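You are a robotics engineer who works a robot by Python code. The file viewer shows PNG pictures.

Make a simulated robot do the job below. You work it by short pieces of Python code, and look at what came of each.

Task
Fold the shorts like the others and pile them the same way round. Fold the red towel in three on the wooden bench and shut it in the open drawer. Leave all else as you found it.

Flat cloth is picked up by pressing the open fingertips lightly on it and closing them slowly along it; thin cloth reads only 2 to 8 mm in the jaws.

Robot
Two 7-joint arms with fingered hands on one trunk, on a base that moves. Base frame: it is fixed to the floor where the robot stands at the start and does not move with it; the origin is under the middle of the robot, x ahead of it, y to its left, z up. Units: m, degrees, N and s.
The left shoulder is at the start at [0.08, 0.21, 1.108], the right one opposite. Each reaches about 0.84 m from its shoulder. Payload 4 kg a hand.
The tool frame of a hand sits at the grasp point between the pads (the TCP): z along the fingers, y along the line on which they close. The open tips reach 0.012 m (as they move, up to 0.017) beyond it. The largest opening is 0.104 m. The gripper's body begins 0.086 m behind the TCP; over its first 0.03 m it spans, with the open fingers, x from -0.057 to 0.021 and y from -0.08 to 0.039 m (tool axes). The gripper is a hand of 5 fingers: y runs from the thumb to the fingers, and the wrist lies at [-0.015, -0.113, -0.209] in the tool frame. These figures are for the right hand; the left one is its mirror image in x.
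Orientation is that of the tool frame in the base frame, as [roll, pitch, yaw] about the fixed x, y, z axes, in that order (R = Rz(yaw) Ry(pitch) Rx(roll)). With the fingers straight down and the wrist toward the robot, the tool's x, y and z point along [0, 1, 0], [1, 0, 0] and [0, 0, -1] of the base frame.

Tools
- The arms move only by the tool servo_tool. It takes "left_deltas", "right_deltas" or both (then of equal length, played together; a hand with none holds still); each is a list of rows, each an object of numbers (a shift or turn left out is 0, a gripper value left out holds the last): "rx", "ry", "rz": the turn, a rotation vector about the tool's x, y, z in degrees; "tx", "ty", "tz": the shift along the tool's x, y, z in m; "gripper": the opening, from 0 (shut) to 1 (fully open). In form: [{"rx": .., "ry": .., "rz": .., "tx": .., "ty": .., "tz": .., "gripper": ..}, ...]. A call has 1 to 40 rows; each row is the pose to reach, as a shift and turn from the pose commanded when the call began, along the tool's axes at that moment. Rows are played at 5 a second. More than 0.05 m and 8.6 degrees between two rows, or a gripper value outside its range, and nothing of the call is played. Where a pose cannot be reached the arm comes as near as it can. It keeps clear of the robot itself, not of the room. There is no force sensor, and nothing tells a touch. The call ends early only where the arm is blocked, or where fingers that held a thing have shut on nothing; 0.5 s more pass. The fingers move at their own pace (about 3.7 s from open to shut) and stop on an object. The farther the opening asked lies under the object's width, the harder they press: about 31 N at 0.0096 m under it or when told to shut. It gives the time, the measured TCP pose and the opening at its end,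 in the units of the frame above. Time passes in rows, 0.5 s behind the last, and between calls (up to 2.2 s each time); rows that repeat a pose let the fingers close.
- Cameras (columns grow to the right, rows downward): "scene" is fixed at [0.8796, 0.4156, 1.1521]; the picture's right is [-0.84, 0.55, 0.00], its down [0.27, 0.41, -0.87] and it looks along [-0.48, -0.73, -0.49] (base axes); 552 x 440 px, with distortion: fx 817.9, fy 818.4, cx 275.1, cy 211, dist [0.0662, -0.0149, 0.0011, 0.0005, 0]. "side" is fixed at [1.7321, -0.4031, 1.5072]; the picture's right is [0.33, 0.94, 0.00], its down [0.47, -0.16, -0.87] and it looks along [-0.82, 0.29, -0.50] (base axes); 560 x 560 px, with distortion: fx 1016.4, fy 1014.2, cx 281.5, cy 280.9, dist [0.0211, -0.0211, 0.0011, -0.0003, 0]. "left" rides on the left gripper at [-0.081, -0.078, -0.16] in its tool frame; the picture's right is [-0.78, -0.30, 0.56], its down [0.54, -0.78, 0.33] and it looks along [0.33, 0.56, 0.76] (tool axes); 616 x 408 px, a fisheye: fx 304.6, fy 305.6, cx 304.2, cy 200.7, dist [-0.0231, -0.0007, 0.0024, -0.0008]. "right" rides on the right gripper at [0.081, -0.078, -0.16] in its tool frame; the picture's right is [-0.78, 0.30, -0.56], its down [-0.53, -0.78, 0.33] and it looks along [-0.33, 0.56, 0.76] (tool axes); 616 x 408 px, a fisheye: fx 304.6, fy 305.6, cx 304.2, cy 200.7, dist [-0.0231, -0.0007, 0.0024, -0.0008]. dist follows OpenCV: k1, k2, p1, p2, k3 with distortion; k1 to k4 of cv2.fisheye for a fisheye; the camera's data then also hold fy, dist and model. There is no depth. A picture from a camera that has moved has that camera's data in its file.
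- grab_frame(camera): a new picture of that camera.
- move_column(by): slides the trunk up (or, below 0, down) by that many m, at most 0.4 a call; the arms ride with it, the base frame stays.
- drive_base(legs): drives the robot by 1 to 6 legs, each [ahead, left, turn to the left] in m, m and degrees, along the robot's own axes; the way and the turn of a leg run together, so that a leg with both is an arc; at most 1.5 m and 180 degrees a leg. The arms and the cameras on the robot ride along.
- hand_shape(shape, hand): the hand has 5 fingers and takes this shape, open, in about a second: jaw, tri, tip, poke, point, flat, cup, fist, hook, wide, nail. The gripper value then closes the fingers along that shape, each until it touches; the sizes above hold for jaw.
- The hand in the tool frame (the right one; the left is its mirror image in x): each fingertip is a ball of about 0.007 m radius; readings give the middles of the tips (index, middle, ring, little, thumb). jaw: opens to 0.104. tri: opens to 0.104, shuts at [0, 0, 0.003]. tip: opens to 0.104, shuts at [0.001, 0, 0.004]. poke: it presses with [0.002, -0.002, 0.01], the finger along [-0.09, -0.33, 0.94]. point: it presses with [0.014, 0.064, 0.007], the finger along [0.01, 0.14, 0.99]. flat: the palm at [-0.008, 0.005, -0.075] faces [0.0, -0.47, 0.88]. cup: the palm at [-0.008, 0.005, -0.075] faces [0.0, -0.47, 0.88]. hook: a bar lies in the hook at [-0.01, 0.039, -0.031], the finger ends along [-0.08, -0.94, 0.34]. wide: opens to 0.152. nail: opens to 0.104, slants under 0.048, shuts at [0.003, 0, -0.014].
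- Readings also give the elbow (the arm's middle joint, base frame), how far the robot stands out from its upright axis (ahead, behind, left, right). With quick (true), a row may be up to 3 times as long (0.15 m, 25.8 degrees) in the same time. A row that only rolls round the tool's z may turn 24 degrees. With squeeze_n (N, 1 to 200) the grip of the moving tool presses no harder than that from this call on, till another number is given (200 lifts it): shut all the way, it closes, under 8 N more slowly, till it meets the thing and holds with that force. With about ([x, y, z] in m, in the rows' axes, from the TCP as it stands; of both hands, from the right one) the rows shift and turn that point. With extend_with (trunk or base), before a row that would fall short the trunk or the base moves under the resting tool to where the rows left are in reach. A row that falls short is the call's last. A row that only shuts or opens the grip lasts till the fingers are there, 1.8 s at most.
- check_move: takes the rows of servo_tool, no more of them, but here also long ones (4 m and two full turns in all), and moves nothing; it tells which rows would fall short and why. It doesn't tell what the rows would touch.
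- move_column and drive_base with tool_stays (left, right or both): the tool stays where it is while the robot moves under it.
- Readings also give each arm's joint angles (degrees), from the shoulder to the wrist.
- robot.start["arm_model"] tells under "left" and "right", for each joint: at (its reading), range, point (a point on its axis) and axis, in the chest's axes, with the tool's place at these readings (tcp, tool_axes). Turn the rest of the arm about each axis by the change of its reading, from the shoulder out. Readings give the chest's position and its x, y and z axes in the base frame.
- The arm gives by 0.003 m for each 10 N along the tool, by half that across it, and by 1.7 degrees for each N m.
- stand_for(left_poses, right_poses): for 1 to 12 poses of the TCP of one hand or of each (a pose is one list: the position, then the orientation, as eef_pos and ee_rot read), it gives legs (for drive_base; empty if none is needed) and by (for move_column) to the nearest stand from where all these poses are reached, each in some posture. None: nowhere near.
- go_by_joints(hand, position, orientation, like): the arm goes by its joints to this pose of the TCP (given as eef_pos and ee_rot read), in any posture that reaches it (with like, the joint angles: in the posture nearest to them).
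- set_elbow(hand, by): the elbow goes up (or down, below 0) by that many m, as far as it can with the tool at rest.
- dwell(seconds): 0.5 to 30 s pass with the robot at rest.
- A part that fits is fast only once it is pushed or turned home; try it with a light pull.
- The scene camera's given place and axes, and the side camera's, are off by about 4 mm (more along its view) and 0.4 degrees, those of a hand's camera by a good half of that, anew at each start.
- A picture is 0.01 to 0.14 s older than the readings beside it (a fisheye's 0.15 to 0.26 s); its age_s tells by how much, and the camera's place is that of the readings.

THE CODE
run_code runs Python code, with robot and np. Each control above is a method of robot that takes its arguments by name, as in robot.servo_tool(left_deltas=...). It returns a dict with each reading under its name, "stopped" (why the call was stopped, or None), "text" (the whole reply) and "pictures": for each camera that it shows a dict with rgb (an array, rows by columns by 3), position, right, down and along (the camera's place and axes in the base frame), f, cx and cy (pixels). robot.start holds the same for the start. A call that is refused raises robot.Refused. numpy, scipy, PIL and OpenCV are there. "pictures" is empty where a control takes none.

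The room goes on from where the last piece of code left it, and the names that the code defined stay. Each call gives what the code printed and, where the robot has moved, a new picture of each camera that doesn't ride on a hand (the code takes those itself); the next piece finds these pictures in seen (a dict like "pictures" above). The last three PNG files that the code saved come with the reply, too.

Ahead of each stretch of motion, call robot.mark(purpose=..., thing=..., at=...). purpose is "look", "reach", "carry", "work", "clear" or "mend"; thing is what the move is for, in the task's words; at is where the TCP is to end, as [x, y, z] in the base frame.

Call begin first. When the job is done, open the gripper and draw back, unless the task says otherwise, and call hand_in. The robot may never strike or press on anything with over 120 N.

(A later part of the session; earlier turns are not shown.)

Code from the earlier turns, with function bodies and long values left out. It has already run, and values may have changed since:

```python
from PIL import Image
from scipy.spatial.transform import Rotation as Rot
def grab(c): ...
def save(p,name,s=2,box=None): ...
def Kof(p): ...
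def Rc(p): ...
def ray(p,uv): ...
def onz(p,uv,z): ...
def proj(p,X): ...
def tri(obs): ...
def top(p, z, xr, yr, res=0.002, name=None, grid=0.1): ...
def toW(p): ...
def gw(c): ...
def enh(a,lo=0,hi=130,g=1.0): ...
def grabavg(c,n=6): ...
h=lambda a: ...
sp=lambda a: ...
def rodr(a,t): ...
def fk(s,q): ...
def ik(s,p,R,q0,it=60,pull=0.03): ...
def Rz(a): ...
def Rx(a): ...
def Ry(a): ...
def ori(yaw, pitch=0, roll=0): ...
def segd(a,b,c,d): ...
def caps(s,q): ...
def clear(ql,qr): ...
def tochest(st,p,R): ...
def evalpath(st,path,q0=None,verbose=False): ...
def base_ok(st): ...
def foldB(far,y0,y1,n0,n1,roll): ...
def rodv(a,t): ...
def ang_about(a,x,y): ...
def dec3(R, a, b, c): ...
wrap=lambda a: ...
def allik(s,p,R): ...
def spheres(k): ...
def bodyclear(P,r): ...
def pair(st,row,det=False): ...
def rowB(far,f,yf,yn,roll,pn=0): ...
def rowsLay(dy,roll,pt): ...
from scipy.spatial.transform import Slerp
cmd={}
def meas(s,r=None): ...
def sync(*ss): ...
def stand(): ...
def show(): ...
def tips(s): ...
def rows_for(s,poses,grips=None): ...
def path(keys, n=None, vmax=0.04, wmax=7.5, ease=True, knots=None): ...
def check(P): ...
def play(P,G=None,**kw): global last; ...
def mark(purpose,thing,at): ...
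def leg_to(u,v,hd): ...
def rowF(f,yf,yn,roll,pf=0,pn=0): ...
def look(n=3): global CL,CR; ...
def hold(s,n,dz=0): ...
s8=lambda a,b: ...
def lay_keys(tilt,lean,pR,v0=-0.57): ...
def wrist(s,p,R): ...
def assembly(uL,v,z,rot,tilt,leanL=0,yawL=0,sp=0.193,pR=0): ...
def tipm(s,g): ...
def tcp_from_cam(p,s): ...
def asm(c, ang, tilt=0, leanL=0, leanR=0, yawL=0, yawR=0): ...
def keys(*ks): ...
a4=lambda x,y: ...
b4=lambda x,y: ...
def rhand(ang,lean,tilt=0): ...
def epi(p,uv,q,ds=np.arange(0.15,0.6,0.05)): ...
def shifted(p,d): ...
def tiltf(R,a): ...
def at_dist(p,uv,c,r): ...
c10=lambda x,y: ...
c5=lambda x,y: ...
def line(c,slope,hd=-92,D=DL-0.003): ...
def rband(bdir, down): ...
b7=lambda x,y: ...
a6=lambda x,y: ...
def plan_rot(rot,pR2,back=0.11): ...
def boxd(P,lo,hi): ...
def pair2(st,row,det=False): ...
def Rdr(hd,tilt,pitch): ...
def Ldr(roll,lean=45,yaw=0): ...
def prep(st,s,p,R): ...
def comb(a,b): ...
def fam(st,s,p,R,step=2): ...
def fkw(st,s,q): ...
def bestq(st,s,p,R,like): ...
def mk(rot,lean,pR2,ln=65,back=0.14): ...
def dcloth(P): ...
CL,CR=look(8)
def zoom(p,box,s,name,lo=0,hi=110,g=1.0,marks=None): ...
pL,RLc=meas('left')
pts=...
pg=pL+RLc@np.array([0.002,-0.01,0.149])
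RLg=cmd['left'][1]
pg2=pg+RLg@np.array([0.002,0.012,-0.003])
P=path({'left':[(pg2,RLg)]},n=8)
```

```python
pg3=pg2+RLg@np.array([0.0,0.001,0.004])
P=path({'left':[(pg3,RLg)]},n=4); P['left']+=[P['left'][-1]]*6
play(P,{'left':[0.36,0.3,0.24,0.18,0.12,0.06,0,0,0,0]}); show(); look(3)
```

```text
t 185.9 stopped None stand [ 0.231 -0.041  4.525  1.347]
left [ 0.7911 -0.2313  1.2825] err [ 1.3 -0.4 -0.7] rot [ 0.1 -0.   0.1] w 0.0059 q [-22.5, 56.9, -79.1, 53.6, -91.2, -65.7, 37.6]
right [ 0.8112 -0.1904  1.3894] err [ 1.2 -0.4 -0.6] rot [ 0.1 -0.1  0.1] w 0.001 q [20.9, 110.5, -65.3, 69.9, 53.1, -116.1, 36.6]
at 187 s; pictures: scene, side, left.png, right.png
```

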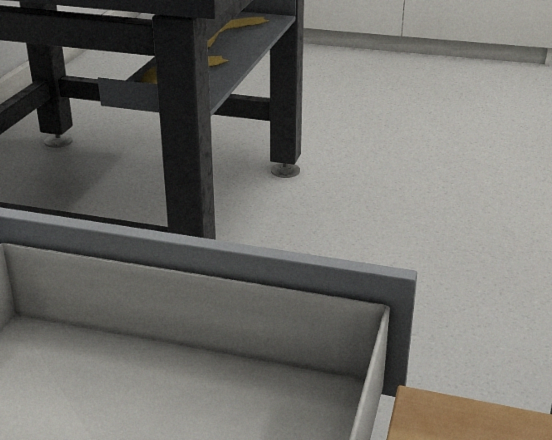

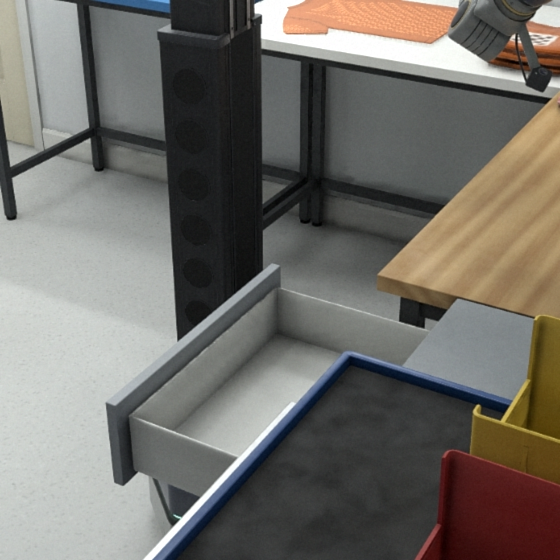

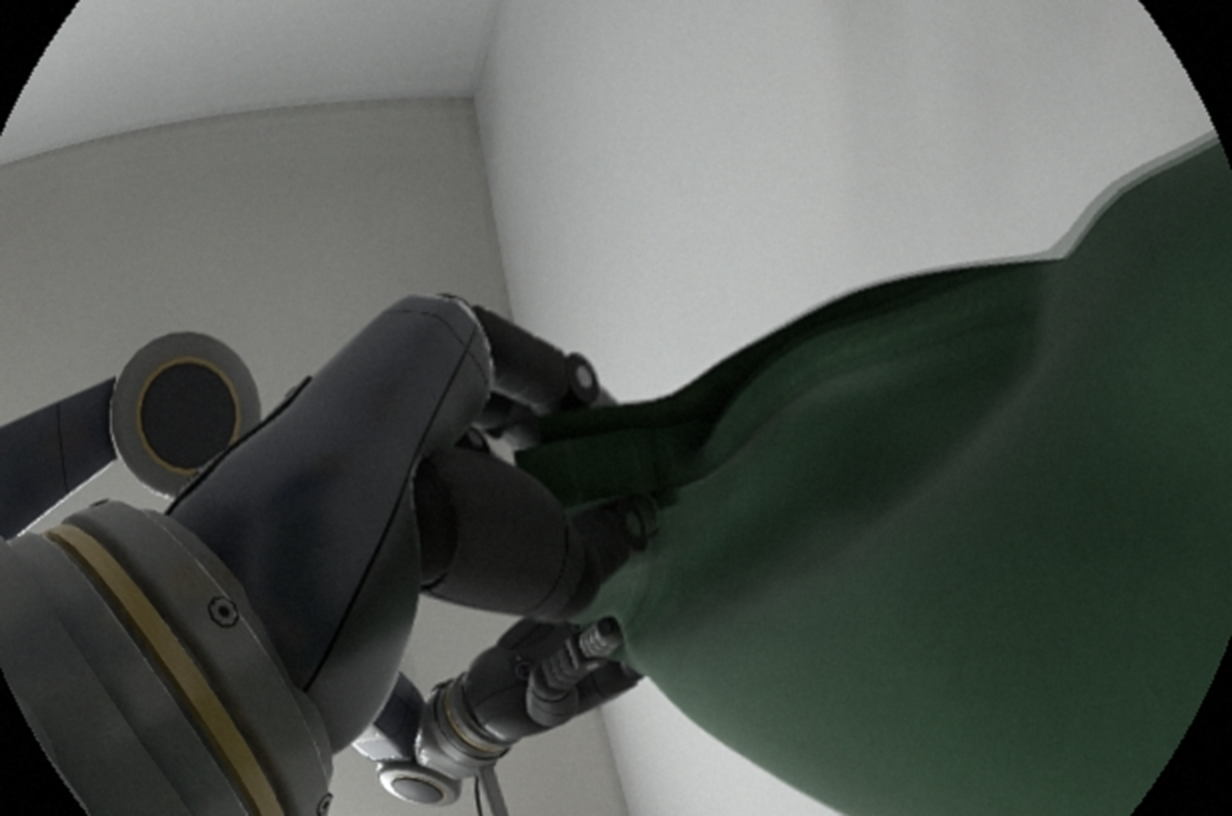

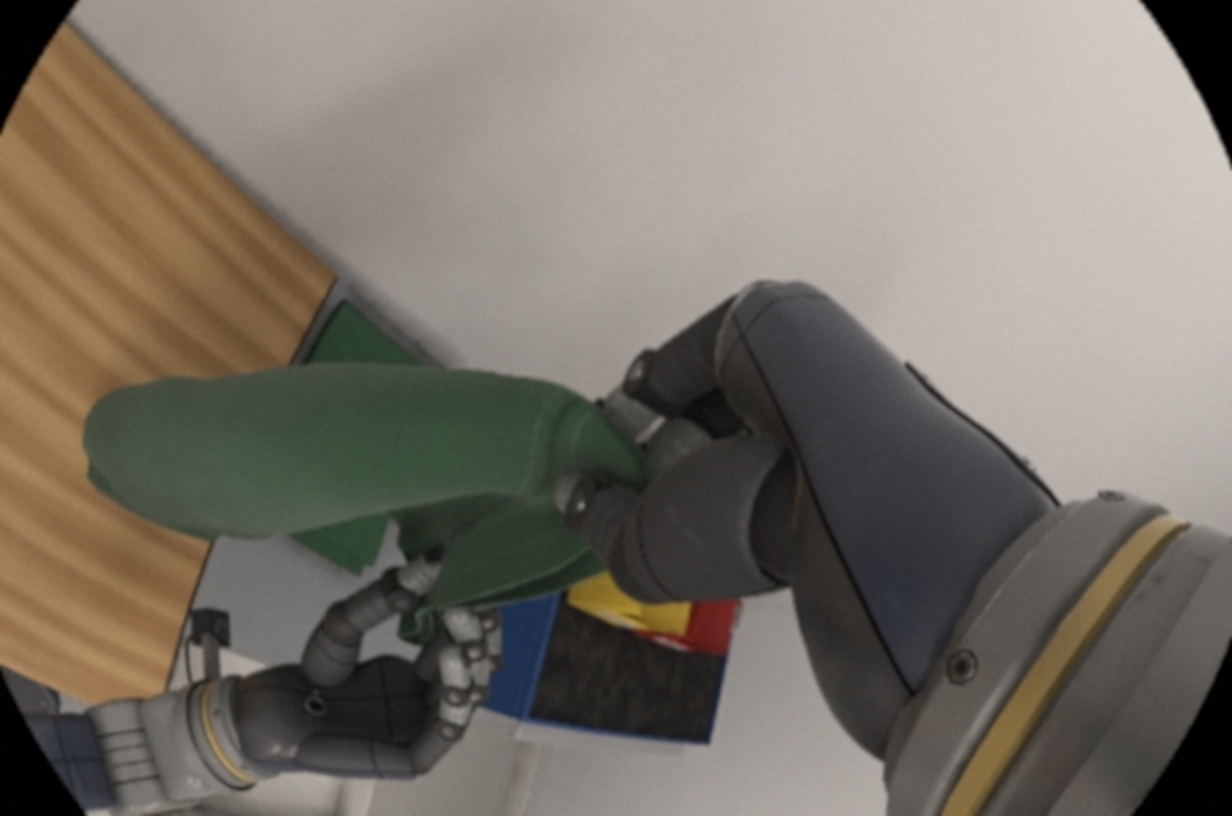

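```python
KD=[(-0.51,1.31),(-0.31,1.08),(-0.47,1.0),(-0.55,0.87)]
for s2 in [(0.33,-0.52,25,1.25),(0.325,-0.55,35,1.25),(0.33,-0.52,25,1.30),(0.32,-0.6,35,1.27)]:
    print(s2,round(base_ok(s2),3))
    for v_,z_ in KD:
        Ls={(r_,l_,y_):prep(s2,'left',(0.98,v_,z_-0.01),Ldr(r_,l_,y_)) for r_ in (0,20,40) for l_ in (65,) for y_ in (-15,0)}
        line_=[]
        for t_ in (0,15,30,45):
            Rs={(h_,t_,p_):prep(s2,'right',(1.095,v_,z_),Rdr(h_,t_,p_)) for h_ in (-20,0,20) for p_ in (0,10)}
            out=sorted([(round(float(comb(a,b_)),3),ka,kb) for ka,a in Rs.items() if a is not None for kb,b_ in Ls.items() if b_ is not None],reverse=True)
            line_.append(out[0] if out else None)
        print('  ',v_,z_,line_)
```

```text
(0.33, -0.52, 25, 1.25) 0.003
   -0.51 1.31 [(0.046, (20, 0, 10), (0, 65, -15)), (0.026, (20, 15, 10), (0, 65, -15)), (0.004, (20, 30, 10), (0, 65, -15)), (-0.02, (20, 45, 10), (0, 65, -15))]
   -0.31 1.08 [(0.053, (20, 0, 10), (20, 65, 0)), (0.015, (20, 15, 10), (40, 65, 0)), None, None]
   -0.47 1.0 [(0.06, (0, 0, 0), (0, 65, -15)), (0.06, (0, 15, 0), (0, 65, -15)), (0.042, (20, 30, 0), (0, 65, 0)), (0.024, (20, 45, 10), (0, 65, -15))]
   -0.55 0.87 [(0.033, (20, 0, 10), (20, 65, 0)), (0.033, (20, 15, 10), (20, 65, 0)), (0.033, (20, 30, 10), (20, 65, 0)), (0.027, (20, 45, 10), (0, 65, 0))]
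(0.325, -0.55, 35, 1.25) 0.0
   -0.51 1.31 [(0.04, (20, 0, 10), (0, 65, 0)), (0.022, (20, 15, 10), (0, 65, -15)), (-0.008, (20, 30, 10), (0, 65, -15)), (-0.006, (-20, 45, 10), (40, 65, 0))]
   -0.31 1.08 [(0.053, (20, 0, 10), (20, 65, 0)), (0.039, (20, 15, 10), (40, 65, -15)), None, None]
   -0.47 1.0 [(0.057, (0, 0, 0), (0, 65, 0)), (0.055, (20, 15, 10), (20, 65, 0)), (0.04, (20, 30, 0), (0, 65, 0)), (0.025, (20, 45, 0), (0, 65, 0))]
   -0.55 0.87 [None, None, None, None]
(0.33, -0.52, 25, 1.3) 0.003
   -0.51 1.31 [(0.054, (20, 0, 0), (0, 65, -15)), (0.028, (20, 15, 10), (0, 65, -15)), (-0.0, (20, 30, 10), (0, 65, -15)), (-0.02, (-20, 45, 10), (40, 65, 0))]
   -0.31 1.08 [(0.053, (20, 0, 10), (20, 65, 0)), (0.015, (20, 15, 10), (40, 65, 0)), None, None]
   -0.47 1.0 [(0.06, (0, 0, 0), (20, 65, -15)), (0.06, (0, 15, 0), (0, 65, 0)), (0.044, (20, 30, 10), (0, 65, 0)), (0.029, (20, 45, 10), (0, 65, 0))]
   -0.55 0.87 [None, None, None, None]
(0.32, -0.6, 35, 1.27) 0.0
   -0.51 1.31 [(0.048, (20, 0, 10), (0, 65, 0)), (0.021, (20, 15, 10), (0, 65, -15)), (0.011, (20, 30, 10), (0, 65, -15)), (-0.003, (20, 45, 10), (0, 65, -15))]
   -0.31 1.08 [(0.034, (20, 0, 10), (40, 65, 0)), None, None, None]
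   -0.47 1.0 [(0.056, (0, 0, 0), (40, 65, -15)), (0.054, (20, 15, 0), (20, 65, 0)), (0.048, (20, 30, 10), (0, 65, 0)), (0.031, (20, 45, 10), (0, 65, 0))]
   -0.55 0.87 [None, None, None, None]
at 187 s; pictures: none, as the robot has not moved
```

```python
stT=(0.33,-0.52,25); st=tuple(stand()); dR=Rz(st[2]-stT[2])
def here(p): return np.r_[st[0],st[1],0]+dR@(np.array(p,float)-np.r_[stT[0],stT[1],0])
pRc=here((1.03,-0.50,1.40)); pLc=here((0.917,-0.50,1.39)); RRc=dR@Rdr(10,5,8); RLc2=dR@Ldr(0,65)
print(pRc,pLc)
pr0,Rr0=cmd['right']; pl0,Rl0=cmd['left']; d0=pl0-pr0; d1=pLc-pRc
ax=np.cross(d0,d1); an=np.arctan2(np.linalg.norm(ax),d0@d1); ax/=np.linalg.norm(ax)
sR=Slerp([0,1],Rot.from_matrix([Rr0,RRc])); sL=Slerp([0,1],Rot.from_matrix([Rl0,RLc2]))
ks=[]
for f in (0.25,0.5,0.75,1):
    pr=pr0+(pRc-pr0)*f; d=Rot.from_rotvec(ax*an*f).apply(d0); d*=(1+(np.linalg.norm(d1)/np.linalg.norm(d0)-1)*min(1,2*f))
    ks.append({'right':(pr,sR(f).as_matrix()),'left':(pr+d,sL(f).as_matrix())})
P=path(keys(*ks),wmax=4.5)
print(len(P['left']),[round(float(pair2(st,{s:P[s][i] for s in P})),3) for i in range(0,len(P['left']),2)])
r=check(P)
```

```text
[ 0.89417225 -0.2667408   1.4       ] [ 0.78831074 -0.22721434  1.39      ]
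19 [0.089, 0.09, 0.092, 0.077, 0.058, 0.053, 0.059, 0.069, 0.059, 0.051]
every row is in reach
left fingertips at the last pose, as now bent (base frame): [[0.749, 0.334, 1.379], [0.757, 0.339, 1.398], [0.759, 0.345, 1.414], [0.754, 0.342, 1.434], [0.744, 0.347, 1.386]]
right fingertips at the last pose, as now bent (base frame): [[0.864, 0.399, 1.395], [0.861, 0.376, 1.399], [0.868, 0.362, 1.402], [0.875, 0.35, 1.416], [0.851, 0.39, 1.4]]
at 187 s; pictures: scene, side
```

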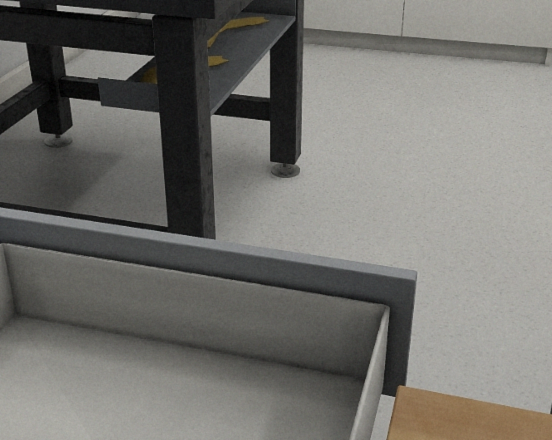

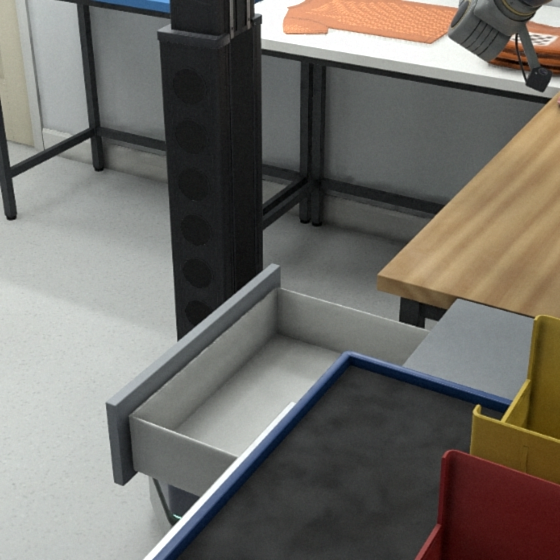

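```python
mark('carry','shorts',pRc)
play(P); last=robot.dwell(seconds=1.0); show(); look(3)
```

```text
t 192.6 stopped None stand [ 0.231 -0.041  4.525  1.348]
left [ 0.7935 -0.227   1.3881] err [ 5.2  0.2 -1.9] rot [0.3 0.2 0.2] w 0.002 q [1.8, 106.6, -80.8, 74.3, 85.7, -34.6, -55.6]
right [ 0.8935 -0.2663  1.4001] err [-0.7  0.4  0.1] rot [0.  0.4 0.3] w 0.001 q [33.1, 104.7, -54.7, 61.9, 53.5, -95.9, 31.8]
at 194 s; pictures: scene, side, left.png, right.png
```

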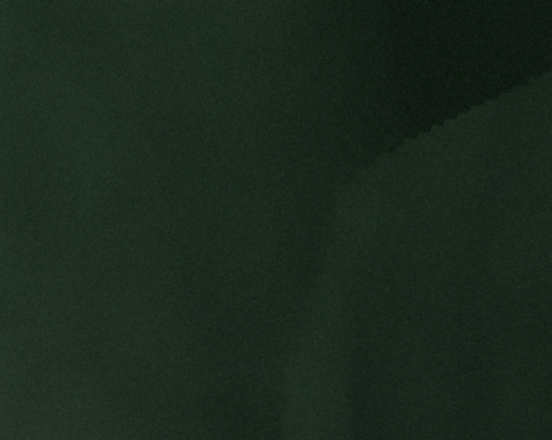

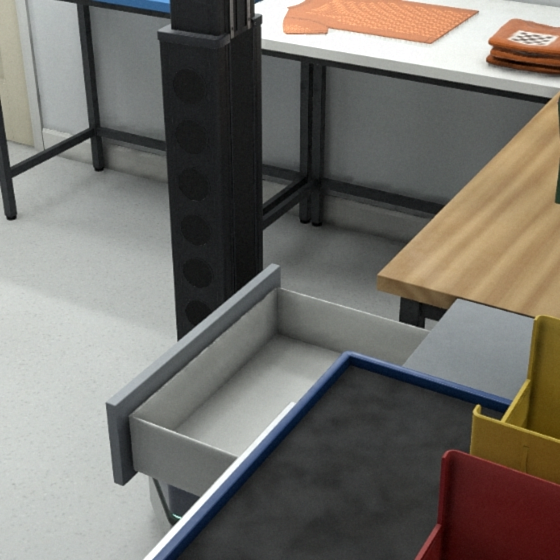

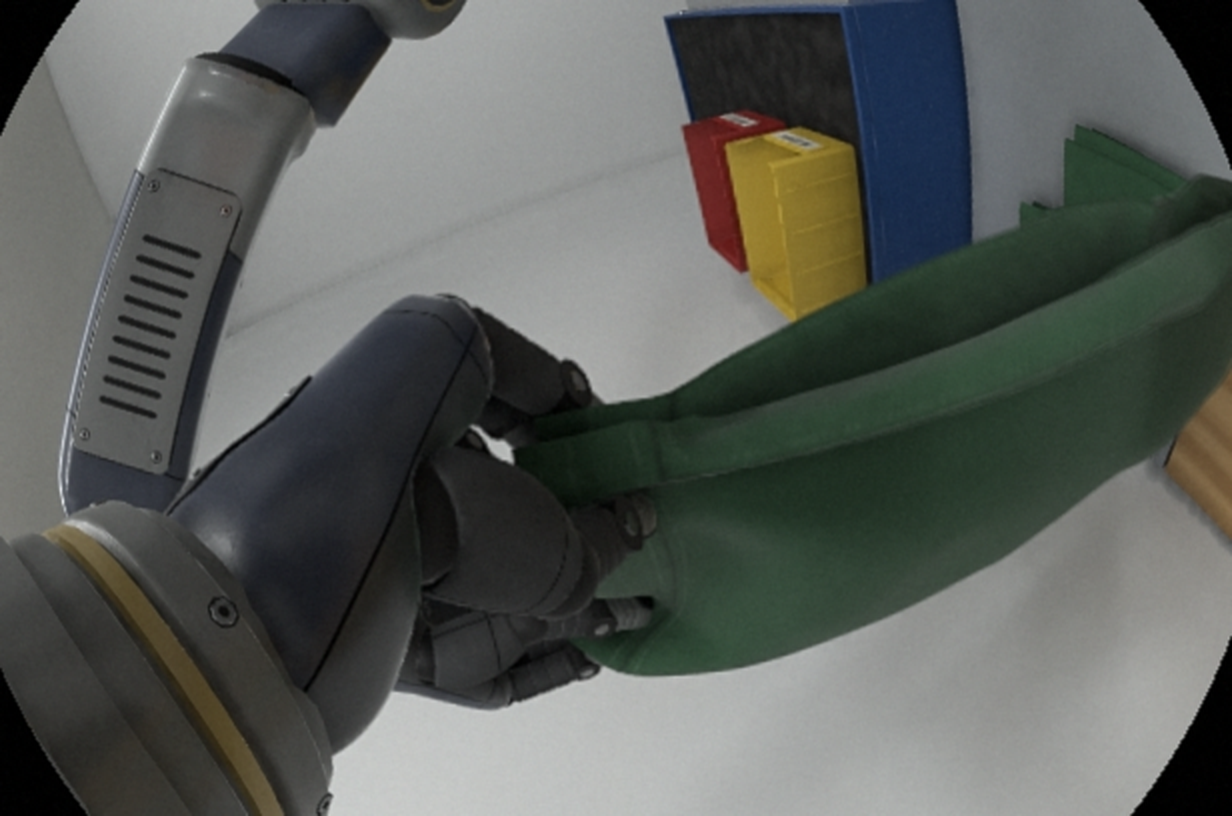

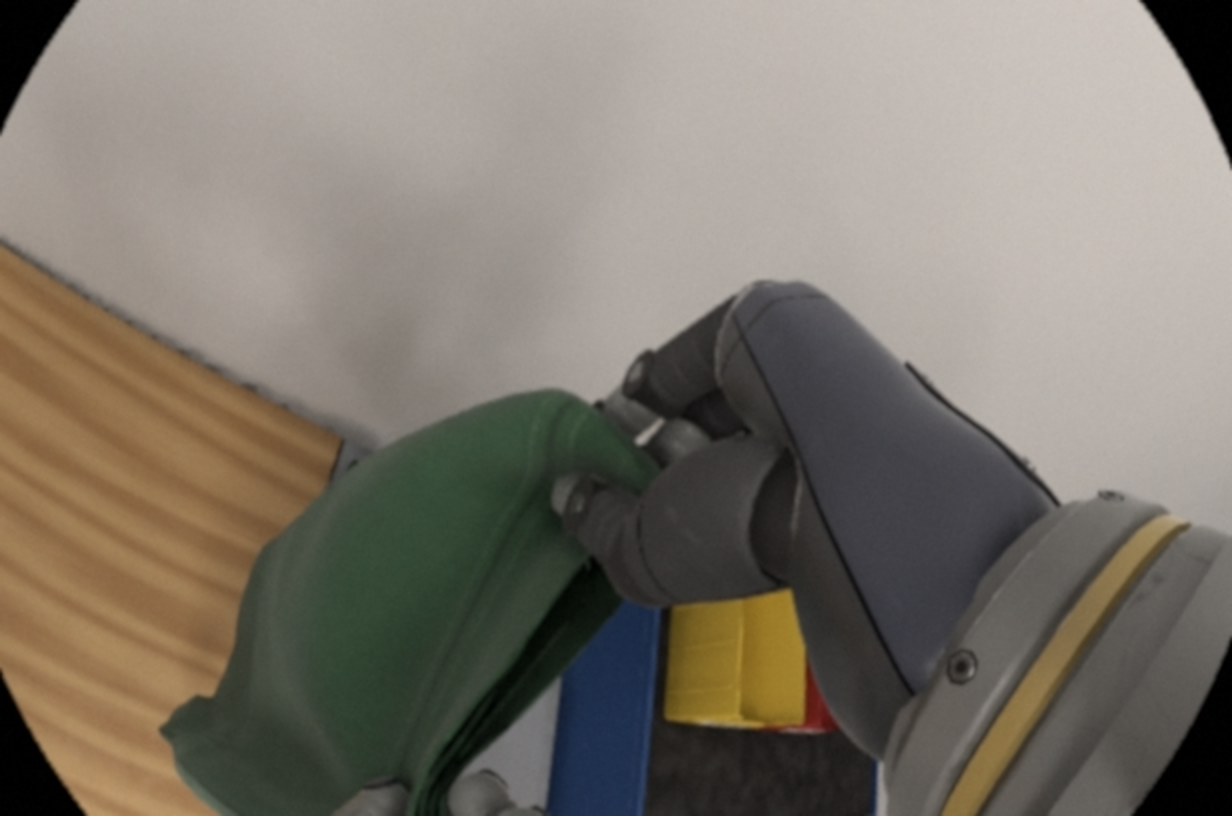

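```python
pl,Rl=cmd['left']; pr,Rr=cmd['right']; e=(pr-pl)/np.linalg.norm(pr-pl)
mark('carry','shorts',(1.03,-0.5,1.4))
play(path({'left':[(pl+e*0.010,Rl)]},n=2)); show()
# legs
def legs_to(*wp):
    cur=np.array(stand()[:3]); out=[]
    for u,v,hd in wp:
        d=Rz(cur[2])[:2,:2].T@np.array([u-cur[0],v-cur[1]]); th=np.radians(hd-cur[2])
        if abs(th)>1e-3:
            V=np.array([[np.sin(th),-(1-np.cos(th))],[1-np.cos(th),np.sin(th)]])/th; d=np.linalg.solve(V,d)
        out.append([round(float(d[0]),4),round(float(d[1]),4),round(float(np.degrees(th)),2)]); cur=np.array([u,v,hd])
    return out
look(3); print(legs_to((0.24,-0.33,17),(0.325,-0.52,25)))
```

```text
t 194.8 stopped None stand [ 0.231 -0.041  4.525  1.348]
left [ 0.7991 -0.2311  1.3895] err [ 1.4 -0.4 -1.4] rot [0.3 0.2 0. ] w 0.002 q [0.7, 106.0, -80.3, 72.3, 86.5, -35.0, -57.7]
right [ 0.8953 -0.2674  1.4002] err [ 1.1 -0.6  0.2] rot [0.1 0.  0.2] w 0.001 q [33.3, 104.6, -54.7, 62.0, 53.3, -95.4, 31.9]
[[-0.0457, -0.2865, 12.47], [0.0113, -0.208, 8.0]]
at 197 s; pictures: scene, side, left.png, right.png
```

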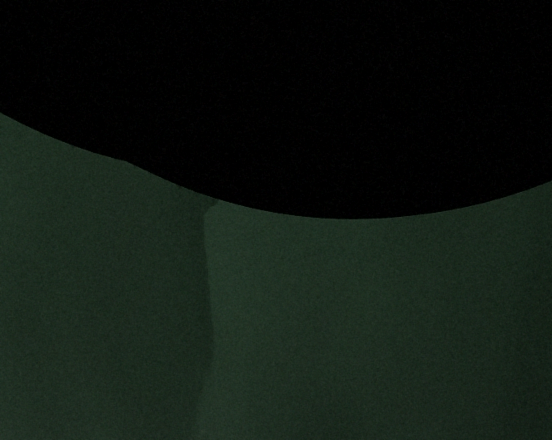

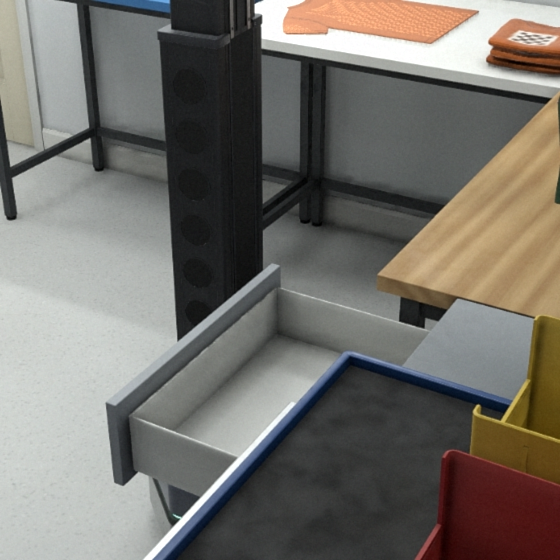

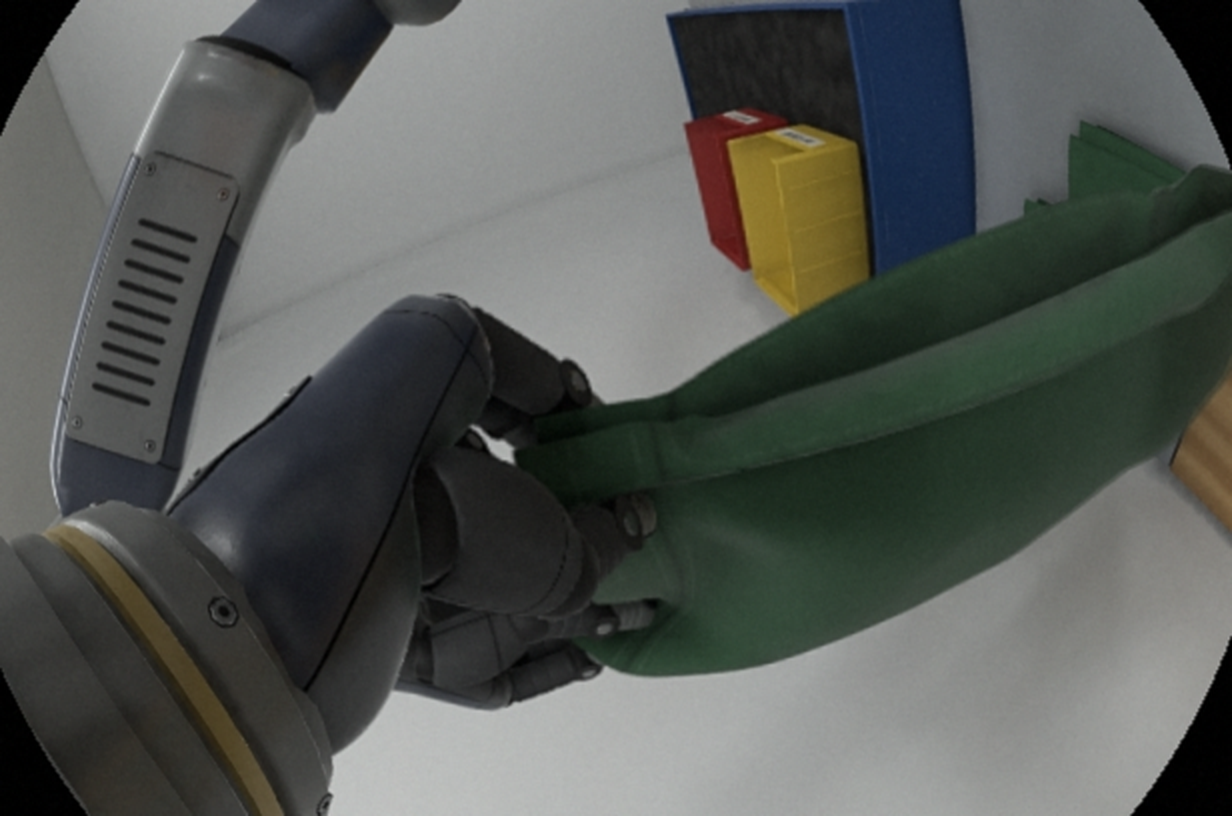

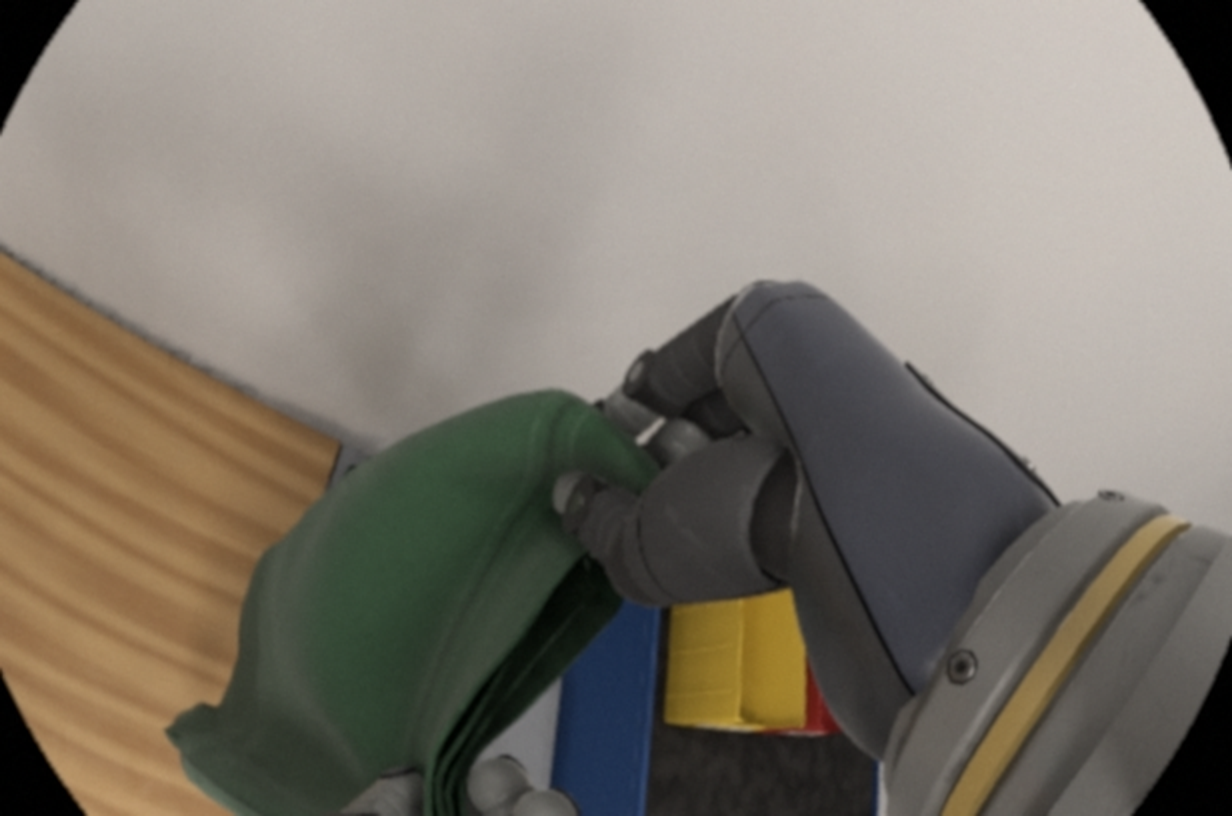

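```python
S_=gw('side')
print(onz(CR,h((168,730)),0.96),onz(CR,h((168,730)),0.93),onz(CR,h((212,703)),0.96),onz(CR,h((240,640)),0.96))
print(tri([(CR,h((168,730))),(S_,(555,201))]))
for uv in [(1205,168),(1150,195),(1230,380),(1170,450),(1125,470)]: print(uv,onz(CL,h(uv),0.95).round(3),onz(CL,h(uv),1.05).round(3))
a=top(CL,0.95,(0.6,1.15),(-0.55,0.0),0.001); b_=top(CR,0.95,(0.6,1.15),(-0.55,0.0),0.001)
Image.fromarray(np.hstack([a,b_])).save('top.png')
zoom(S_,(480,60,560,240),5,'side.png',0,200)
```

```text
[[ 0.75608772 -0.1740229   0.96      ]] [[ 0.75298231 -0.17481197  0.93      ]] [[ 0.79504131 -0.20866885  0.96      ]] [[ 0.86081665 -0.22083662  0.96      ]]
(array([ 0.7484, -0.1757,  0.921 ]), [0.0037, 0.0037])
(1205, 168) [[ 0.779 -0.279  0.95 ]] [[ 0.752 -0.237  1.05 ]]
(1150, 195) [[ 0.819 -0.328  0.95 ]] [[ 0.782 -0.274  1.05 ]]
(1230, 380) [[ 0.919 -0.217  0.95 ]] [[ 0.859 -0.189  1.05 ]]
(1170, 450) [[ 1.013 -0.248  0.95 ]] [[ 0.932 -0.213  1.05 ]]
(1125, 470) [[ 1.07  -0.286  0.95 ]] [[ 0.975 -0.242  1.05 ]]
at 198 s; pictures: top.png, side.png
```

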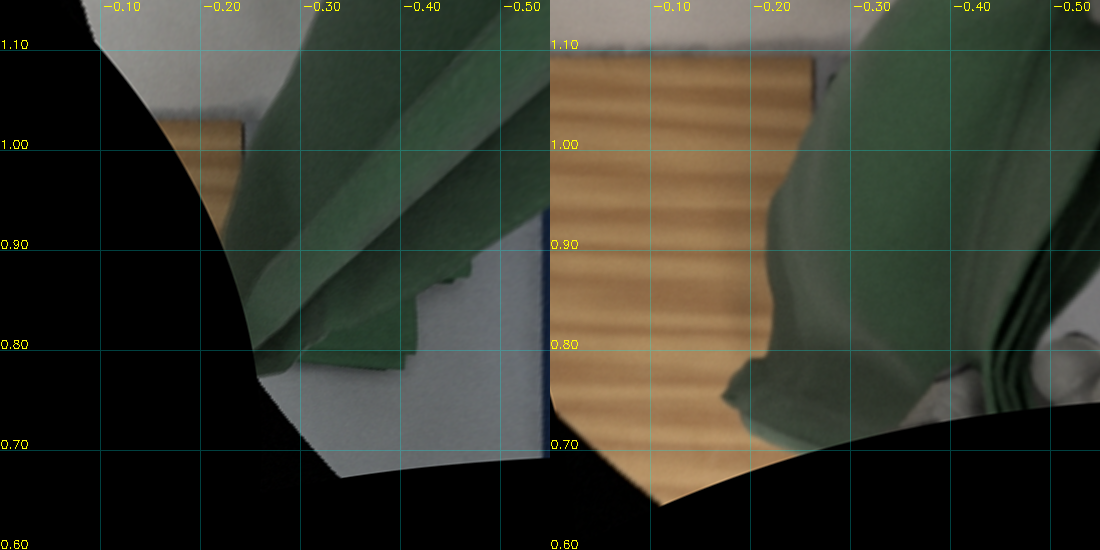

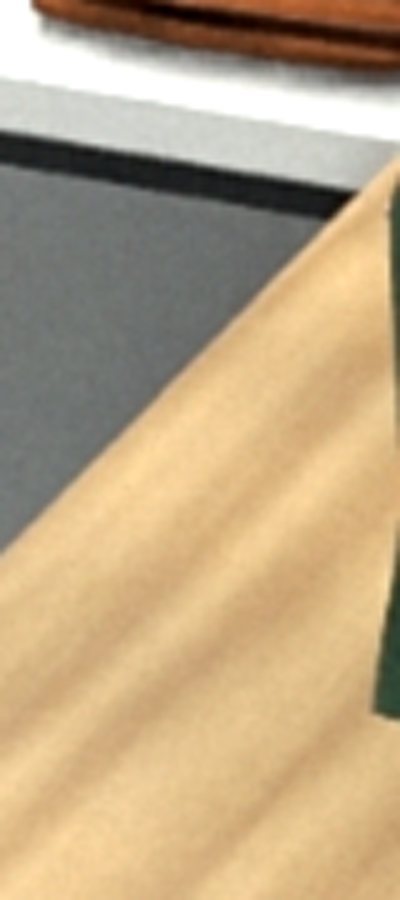

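```python
CL,CR=look(8)
zl=zoom(CL,(400,60,616,320),4,'left.png',0,110)
zr=zoom(CR,(60,180,330,408),4,'right.png',0,120)
print(tri([(CL,h((1125,470))),(CR,h((265,548)))]))
print(CL['position'],CR['position'])
```

```text
(array([ 0.9139, -0.2083,  1.1177]), [0.0052, 0.0052])
[ 0.65847095 -0.09529335  1.3852    ] [ 0.81642589 -0.15869128  1.5429    ]
at 198 s; pictures: left.png, right.png
```

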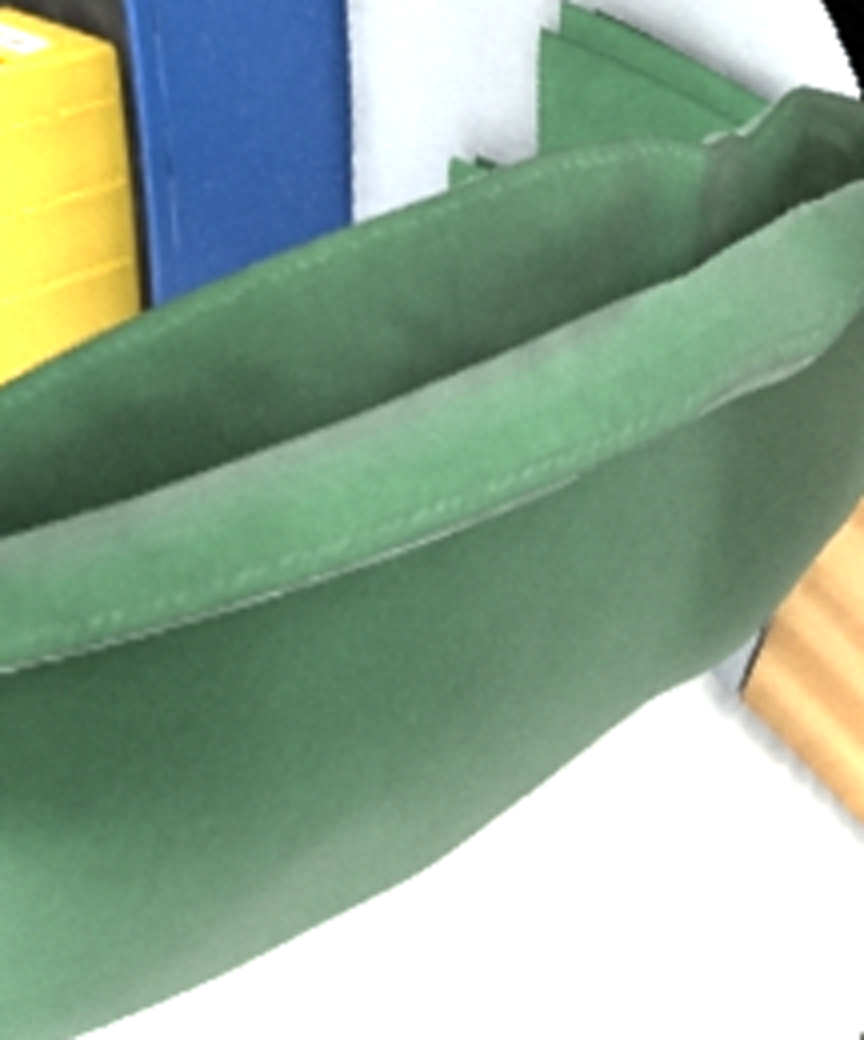

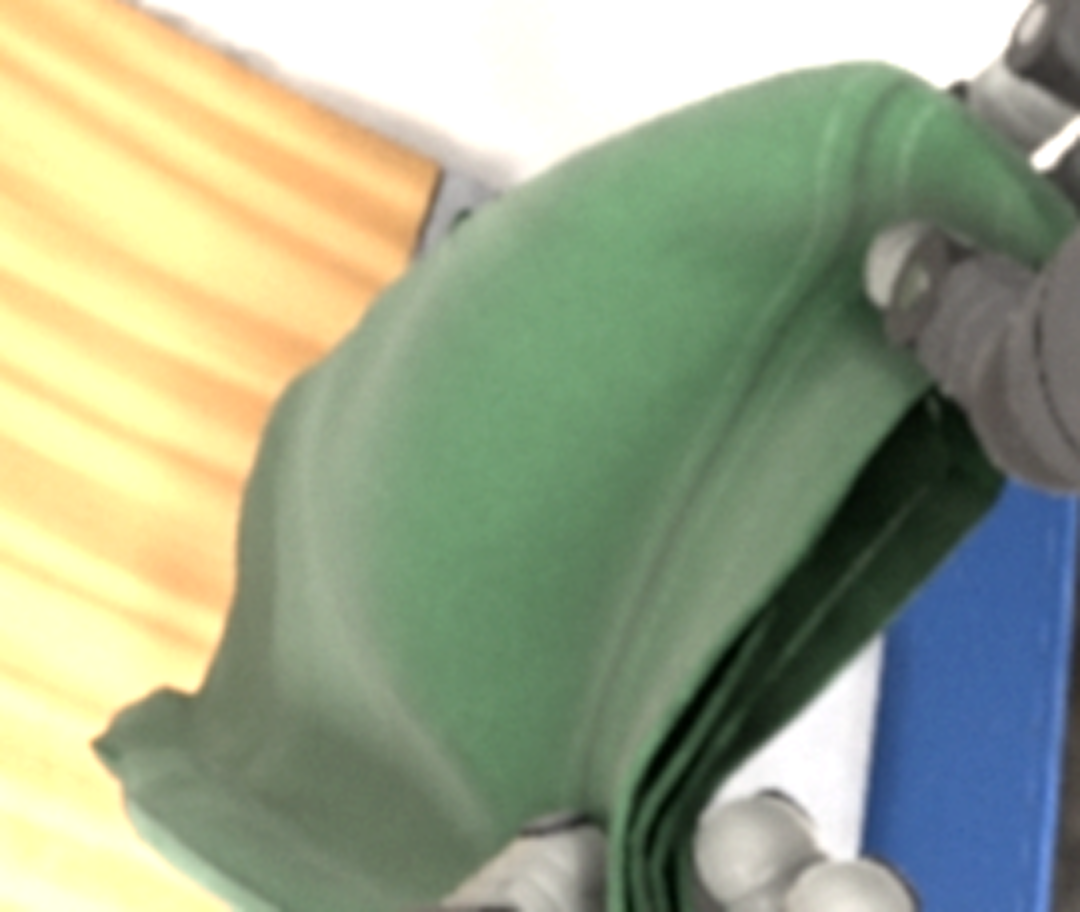

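```python
mark('carry','shorts',(1.03,-0.5,1.4))
last=robot.drive_base(legs=legs_to((0.24,-0.33,17),(0.325,-0.52,25))); sync(); print(last['text'][:300]); show()
last=robot.dwell(seconds=1.0); look(3)
```

```text
t: 202.4
left_eef_pos: [1.0269, 0.2286, 1.3893]
left_ee_rot: [-179.5, -64.7, 40.6]
left_width: 0.0023
left_shape: jaw
left_fingertips: [[-0.0088, 0.0122, 0.0051], [0.0113, 0.0095, 0.0041], [0.0274, 0.0046, 0.0004], [0.0434, 0.0047, -0.0114], [-0.0028, -0.0022, 0.0002]]
left_joint angles: [0.6, 106.0
t 202.4 stopped None stand [ 0.325 -0.518 25.07   1.347]
left [ 0.9259 -0.4996  1.3893] err [0. 0. 0.] rot [0. 0. 0.] w 0.0023 q [0.6, 106.0, -80.1, 72.0, 86.6, -35.2, -58.0]
right [ 1.0283 -0.5002  1.3991] err [0. 0. 0.] rot [0. 0. 0.] w 0.001 q [30.2, 101.0, -47.5, 61.8, 45.1, -99.0, 28.8]
at 206 s; pictures: scene, side, left.png, right.png
```

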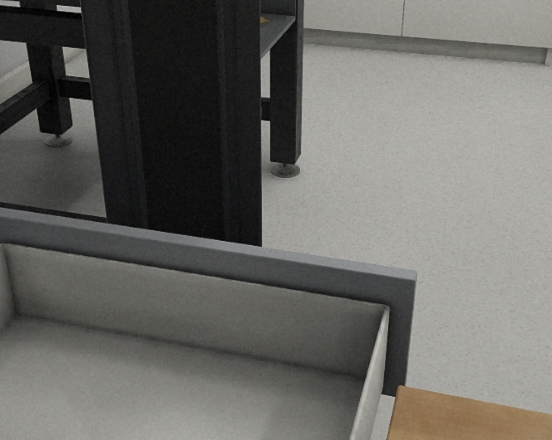

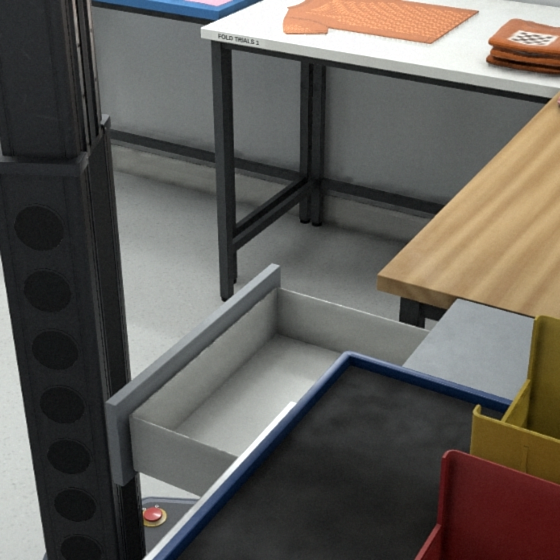

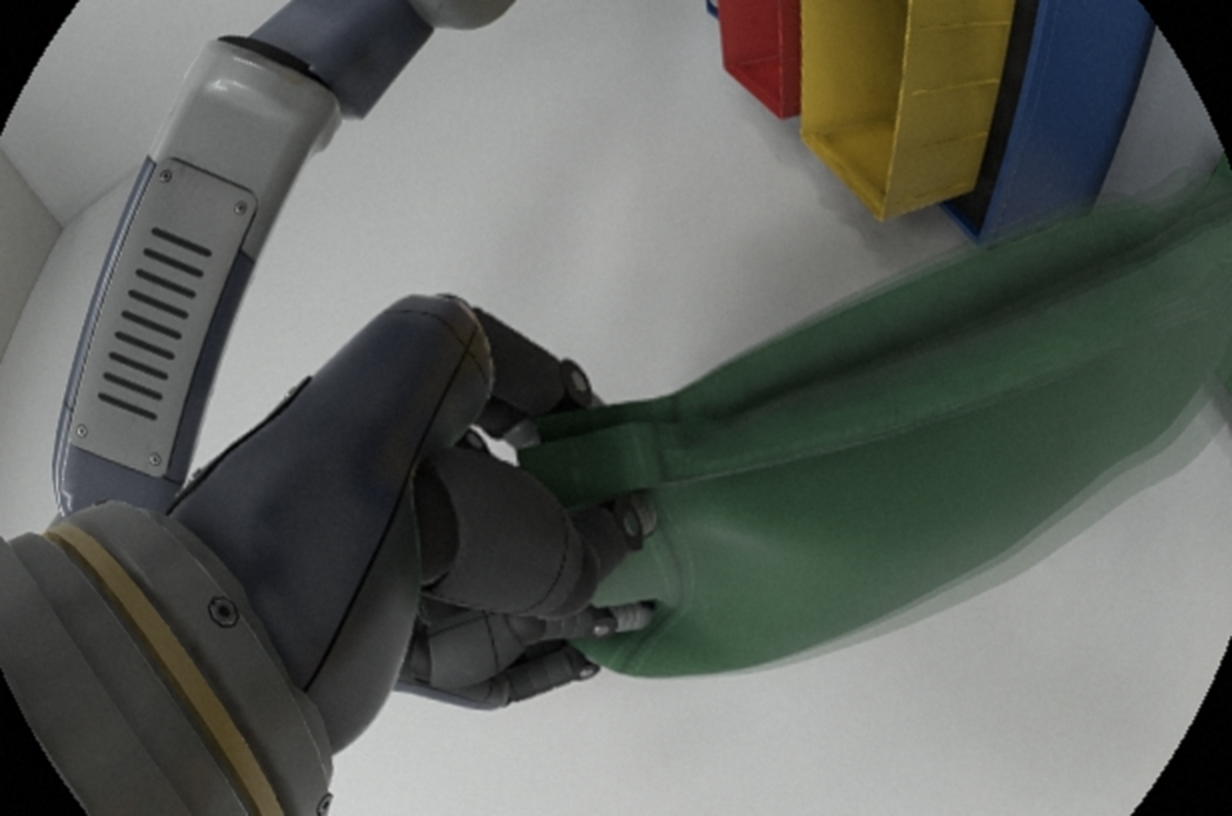

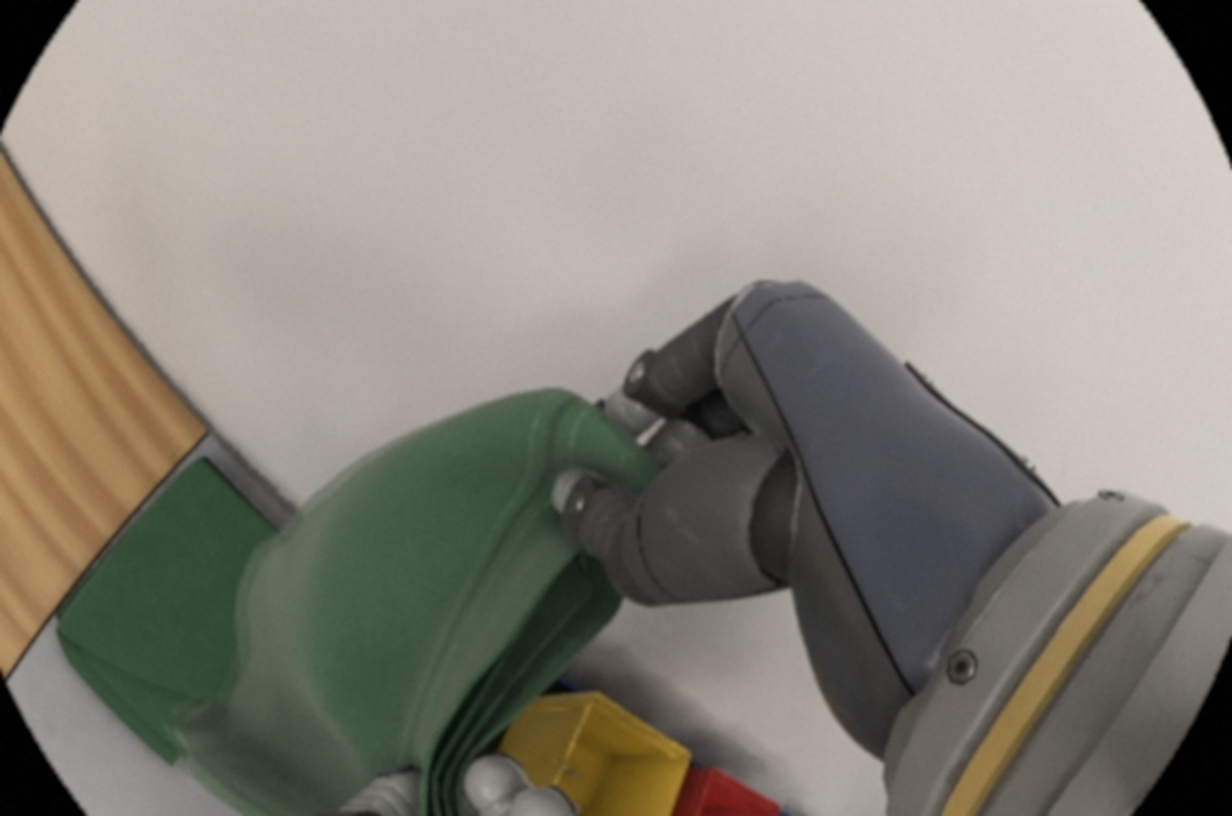

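```python
for uv in [(205,458),(60,625),(172,762)]: print(onz(CR,h(uv),0.833).round(3))
print(onz(CR,h((207,435)),0.80).round(3),onz(CR,h((8,675)),0.80).round(3))
ZP=0.838
def flat(x,y): return np.array([1.118-x,-0.307+(0.265-y)])
def layrow(y0,phi,shift=0,theta=88):
    # touch line through the outer seam at length y0
    x0=0.194+0.121*y0/0.47; T=flat(x0,y0); n=np.array([np.sin(np.radians(phi)),np.cos(np.radians(phi))]); out=[]
    for x,y in ((0.149,0.025),(0.028,0.022)):
        Q=flat(x,y); d=(Q-T)@n; th=np.radians(theta)
        out.append(np.r_[Q-d*(1-np.cos(th))*n+shift*n,ZP+d*np.sin(th)])
    pl,pr=out; e=(pr-pl)/np.linalg.norm(pr-pl); pr=pl+e*0.102+[0,0,0.01]
    return pl,pr
for a in [(0.47,13,-0.05,90),(0.44,13,-0.025,86),(0.40,11,-0.005,85),(0.35,7,0,85),(0.30,3,0,85),(0.265,0,0,88)]: print(a,[p.round(3) for p in layrow(*a)])
```

```text
[[ 1.125 -0.314  0.833]]
[[ 0.857 -0.31   0.833]]
[[ 0.825 -0.49   0.833]]
[[ 1.158 -0.29   0.8  ]] [[ 0.759 -0.289  0.8  ]]
(0.47, 13, -0.05, 90) [array([ 0.852, -0.575,  1.309]), array([ 0.948, -0.597,  1.344])]
(0.44, 13, -0.025, 86) [array([ 0.871, -0.49 ,  1.277]), array([ 0.968, -0.511,  1.312])]
(0.4, 11, -0.005, 85) [array([ 0.899, -0.427,  1.233]), array([ 0.997, -0.444,  1.265])]
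(0.35, 7, 0, 85) [array([ 0.931, -0.374,  1.176]), array([ 1.032, -0.385,  1.201])]
(0.3, 3, 0, 85) [array([ 0.956, -0.323,  1.118]), array([ 1.057, -0.328,  1.136])]
(0.265, 0, 0, 88) [array([ 0.969, -0.299,  1.078]), array([ 1.071, -0.299,  1.09 ])]
at 206 s; pictures: none, as the robot has not moved
```

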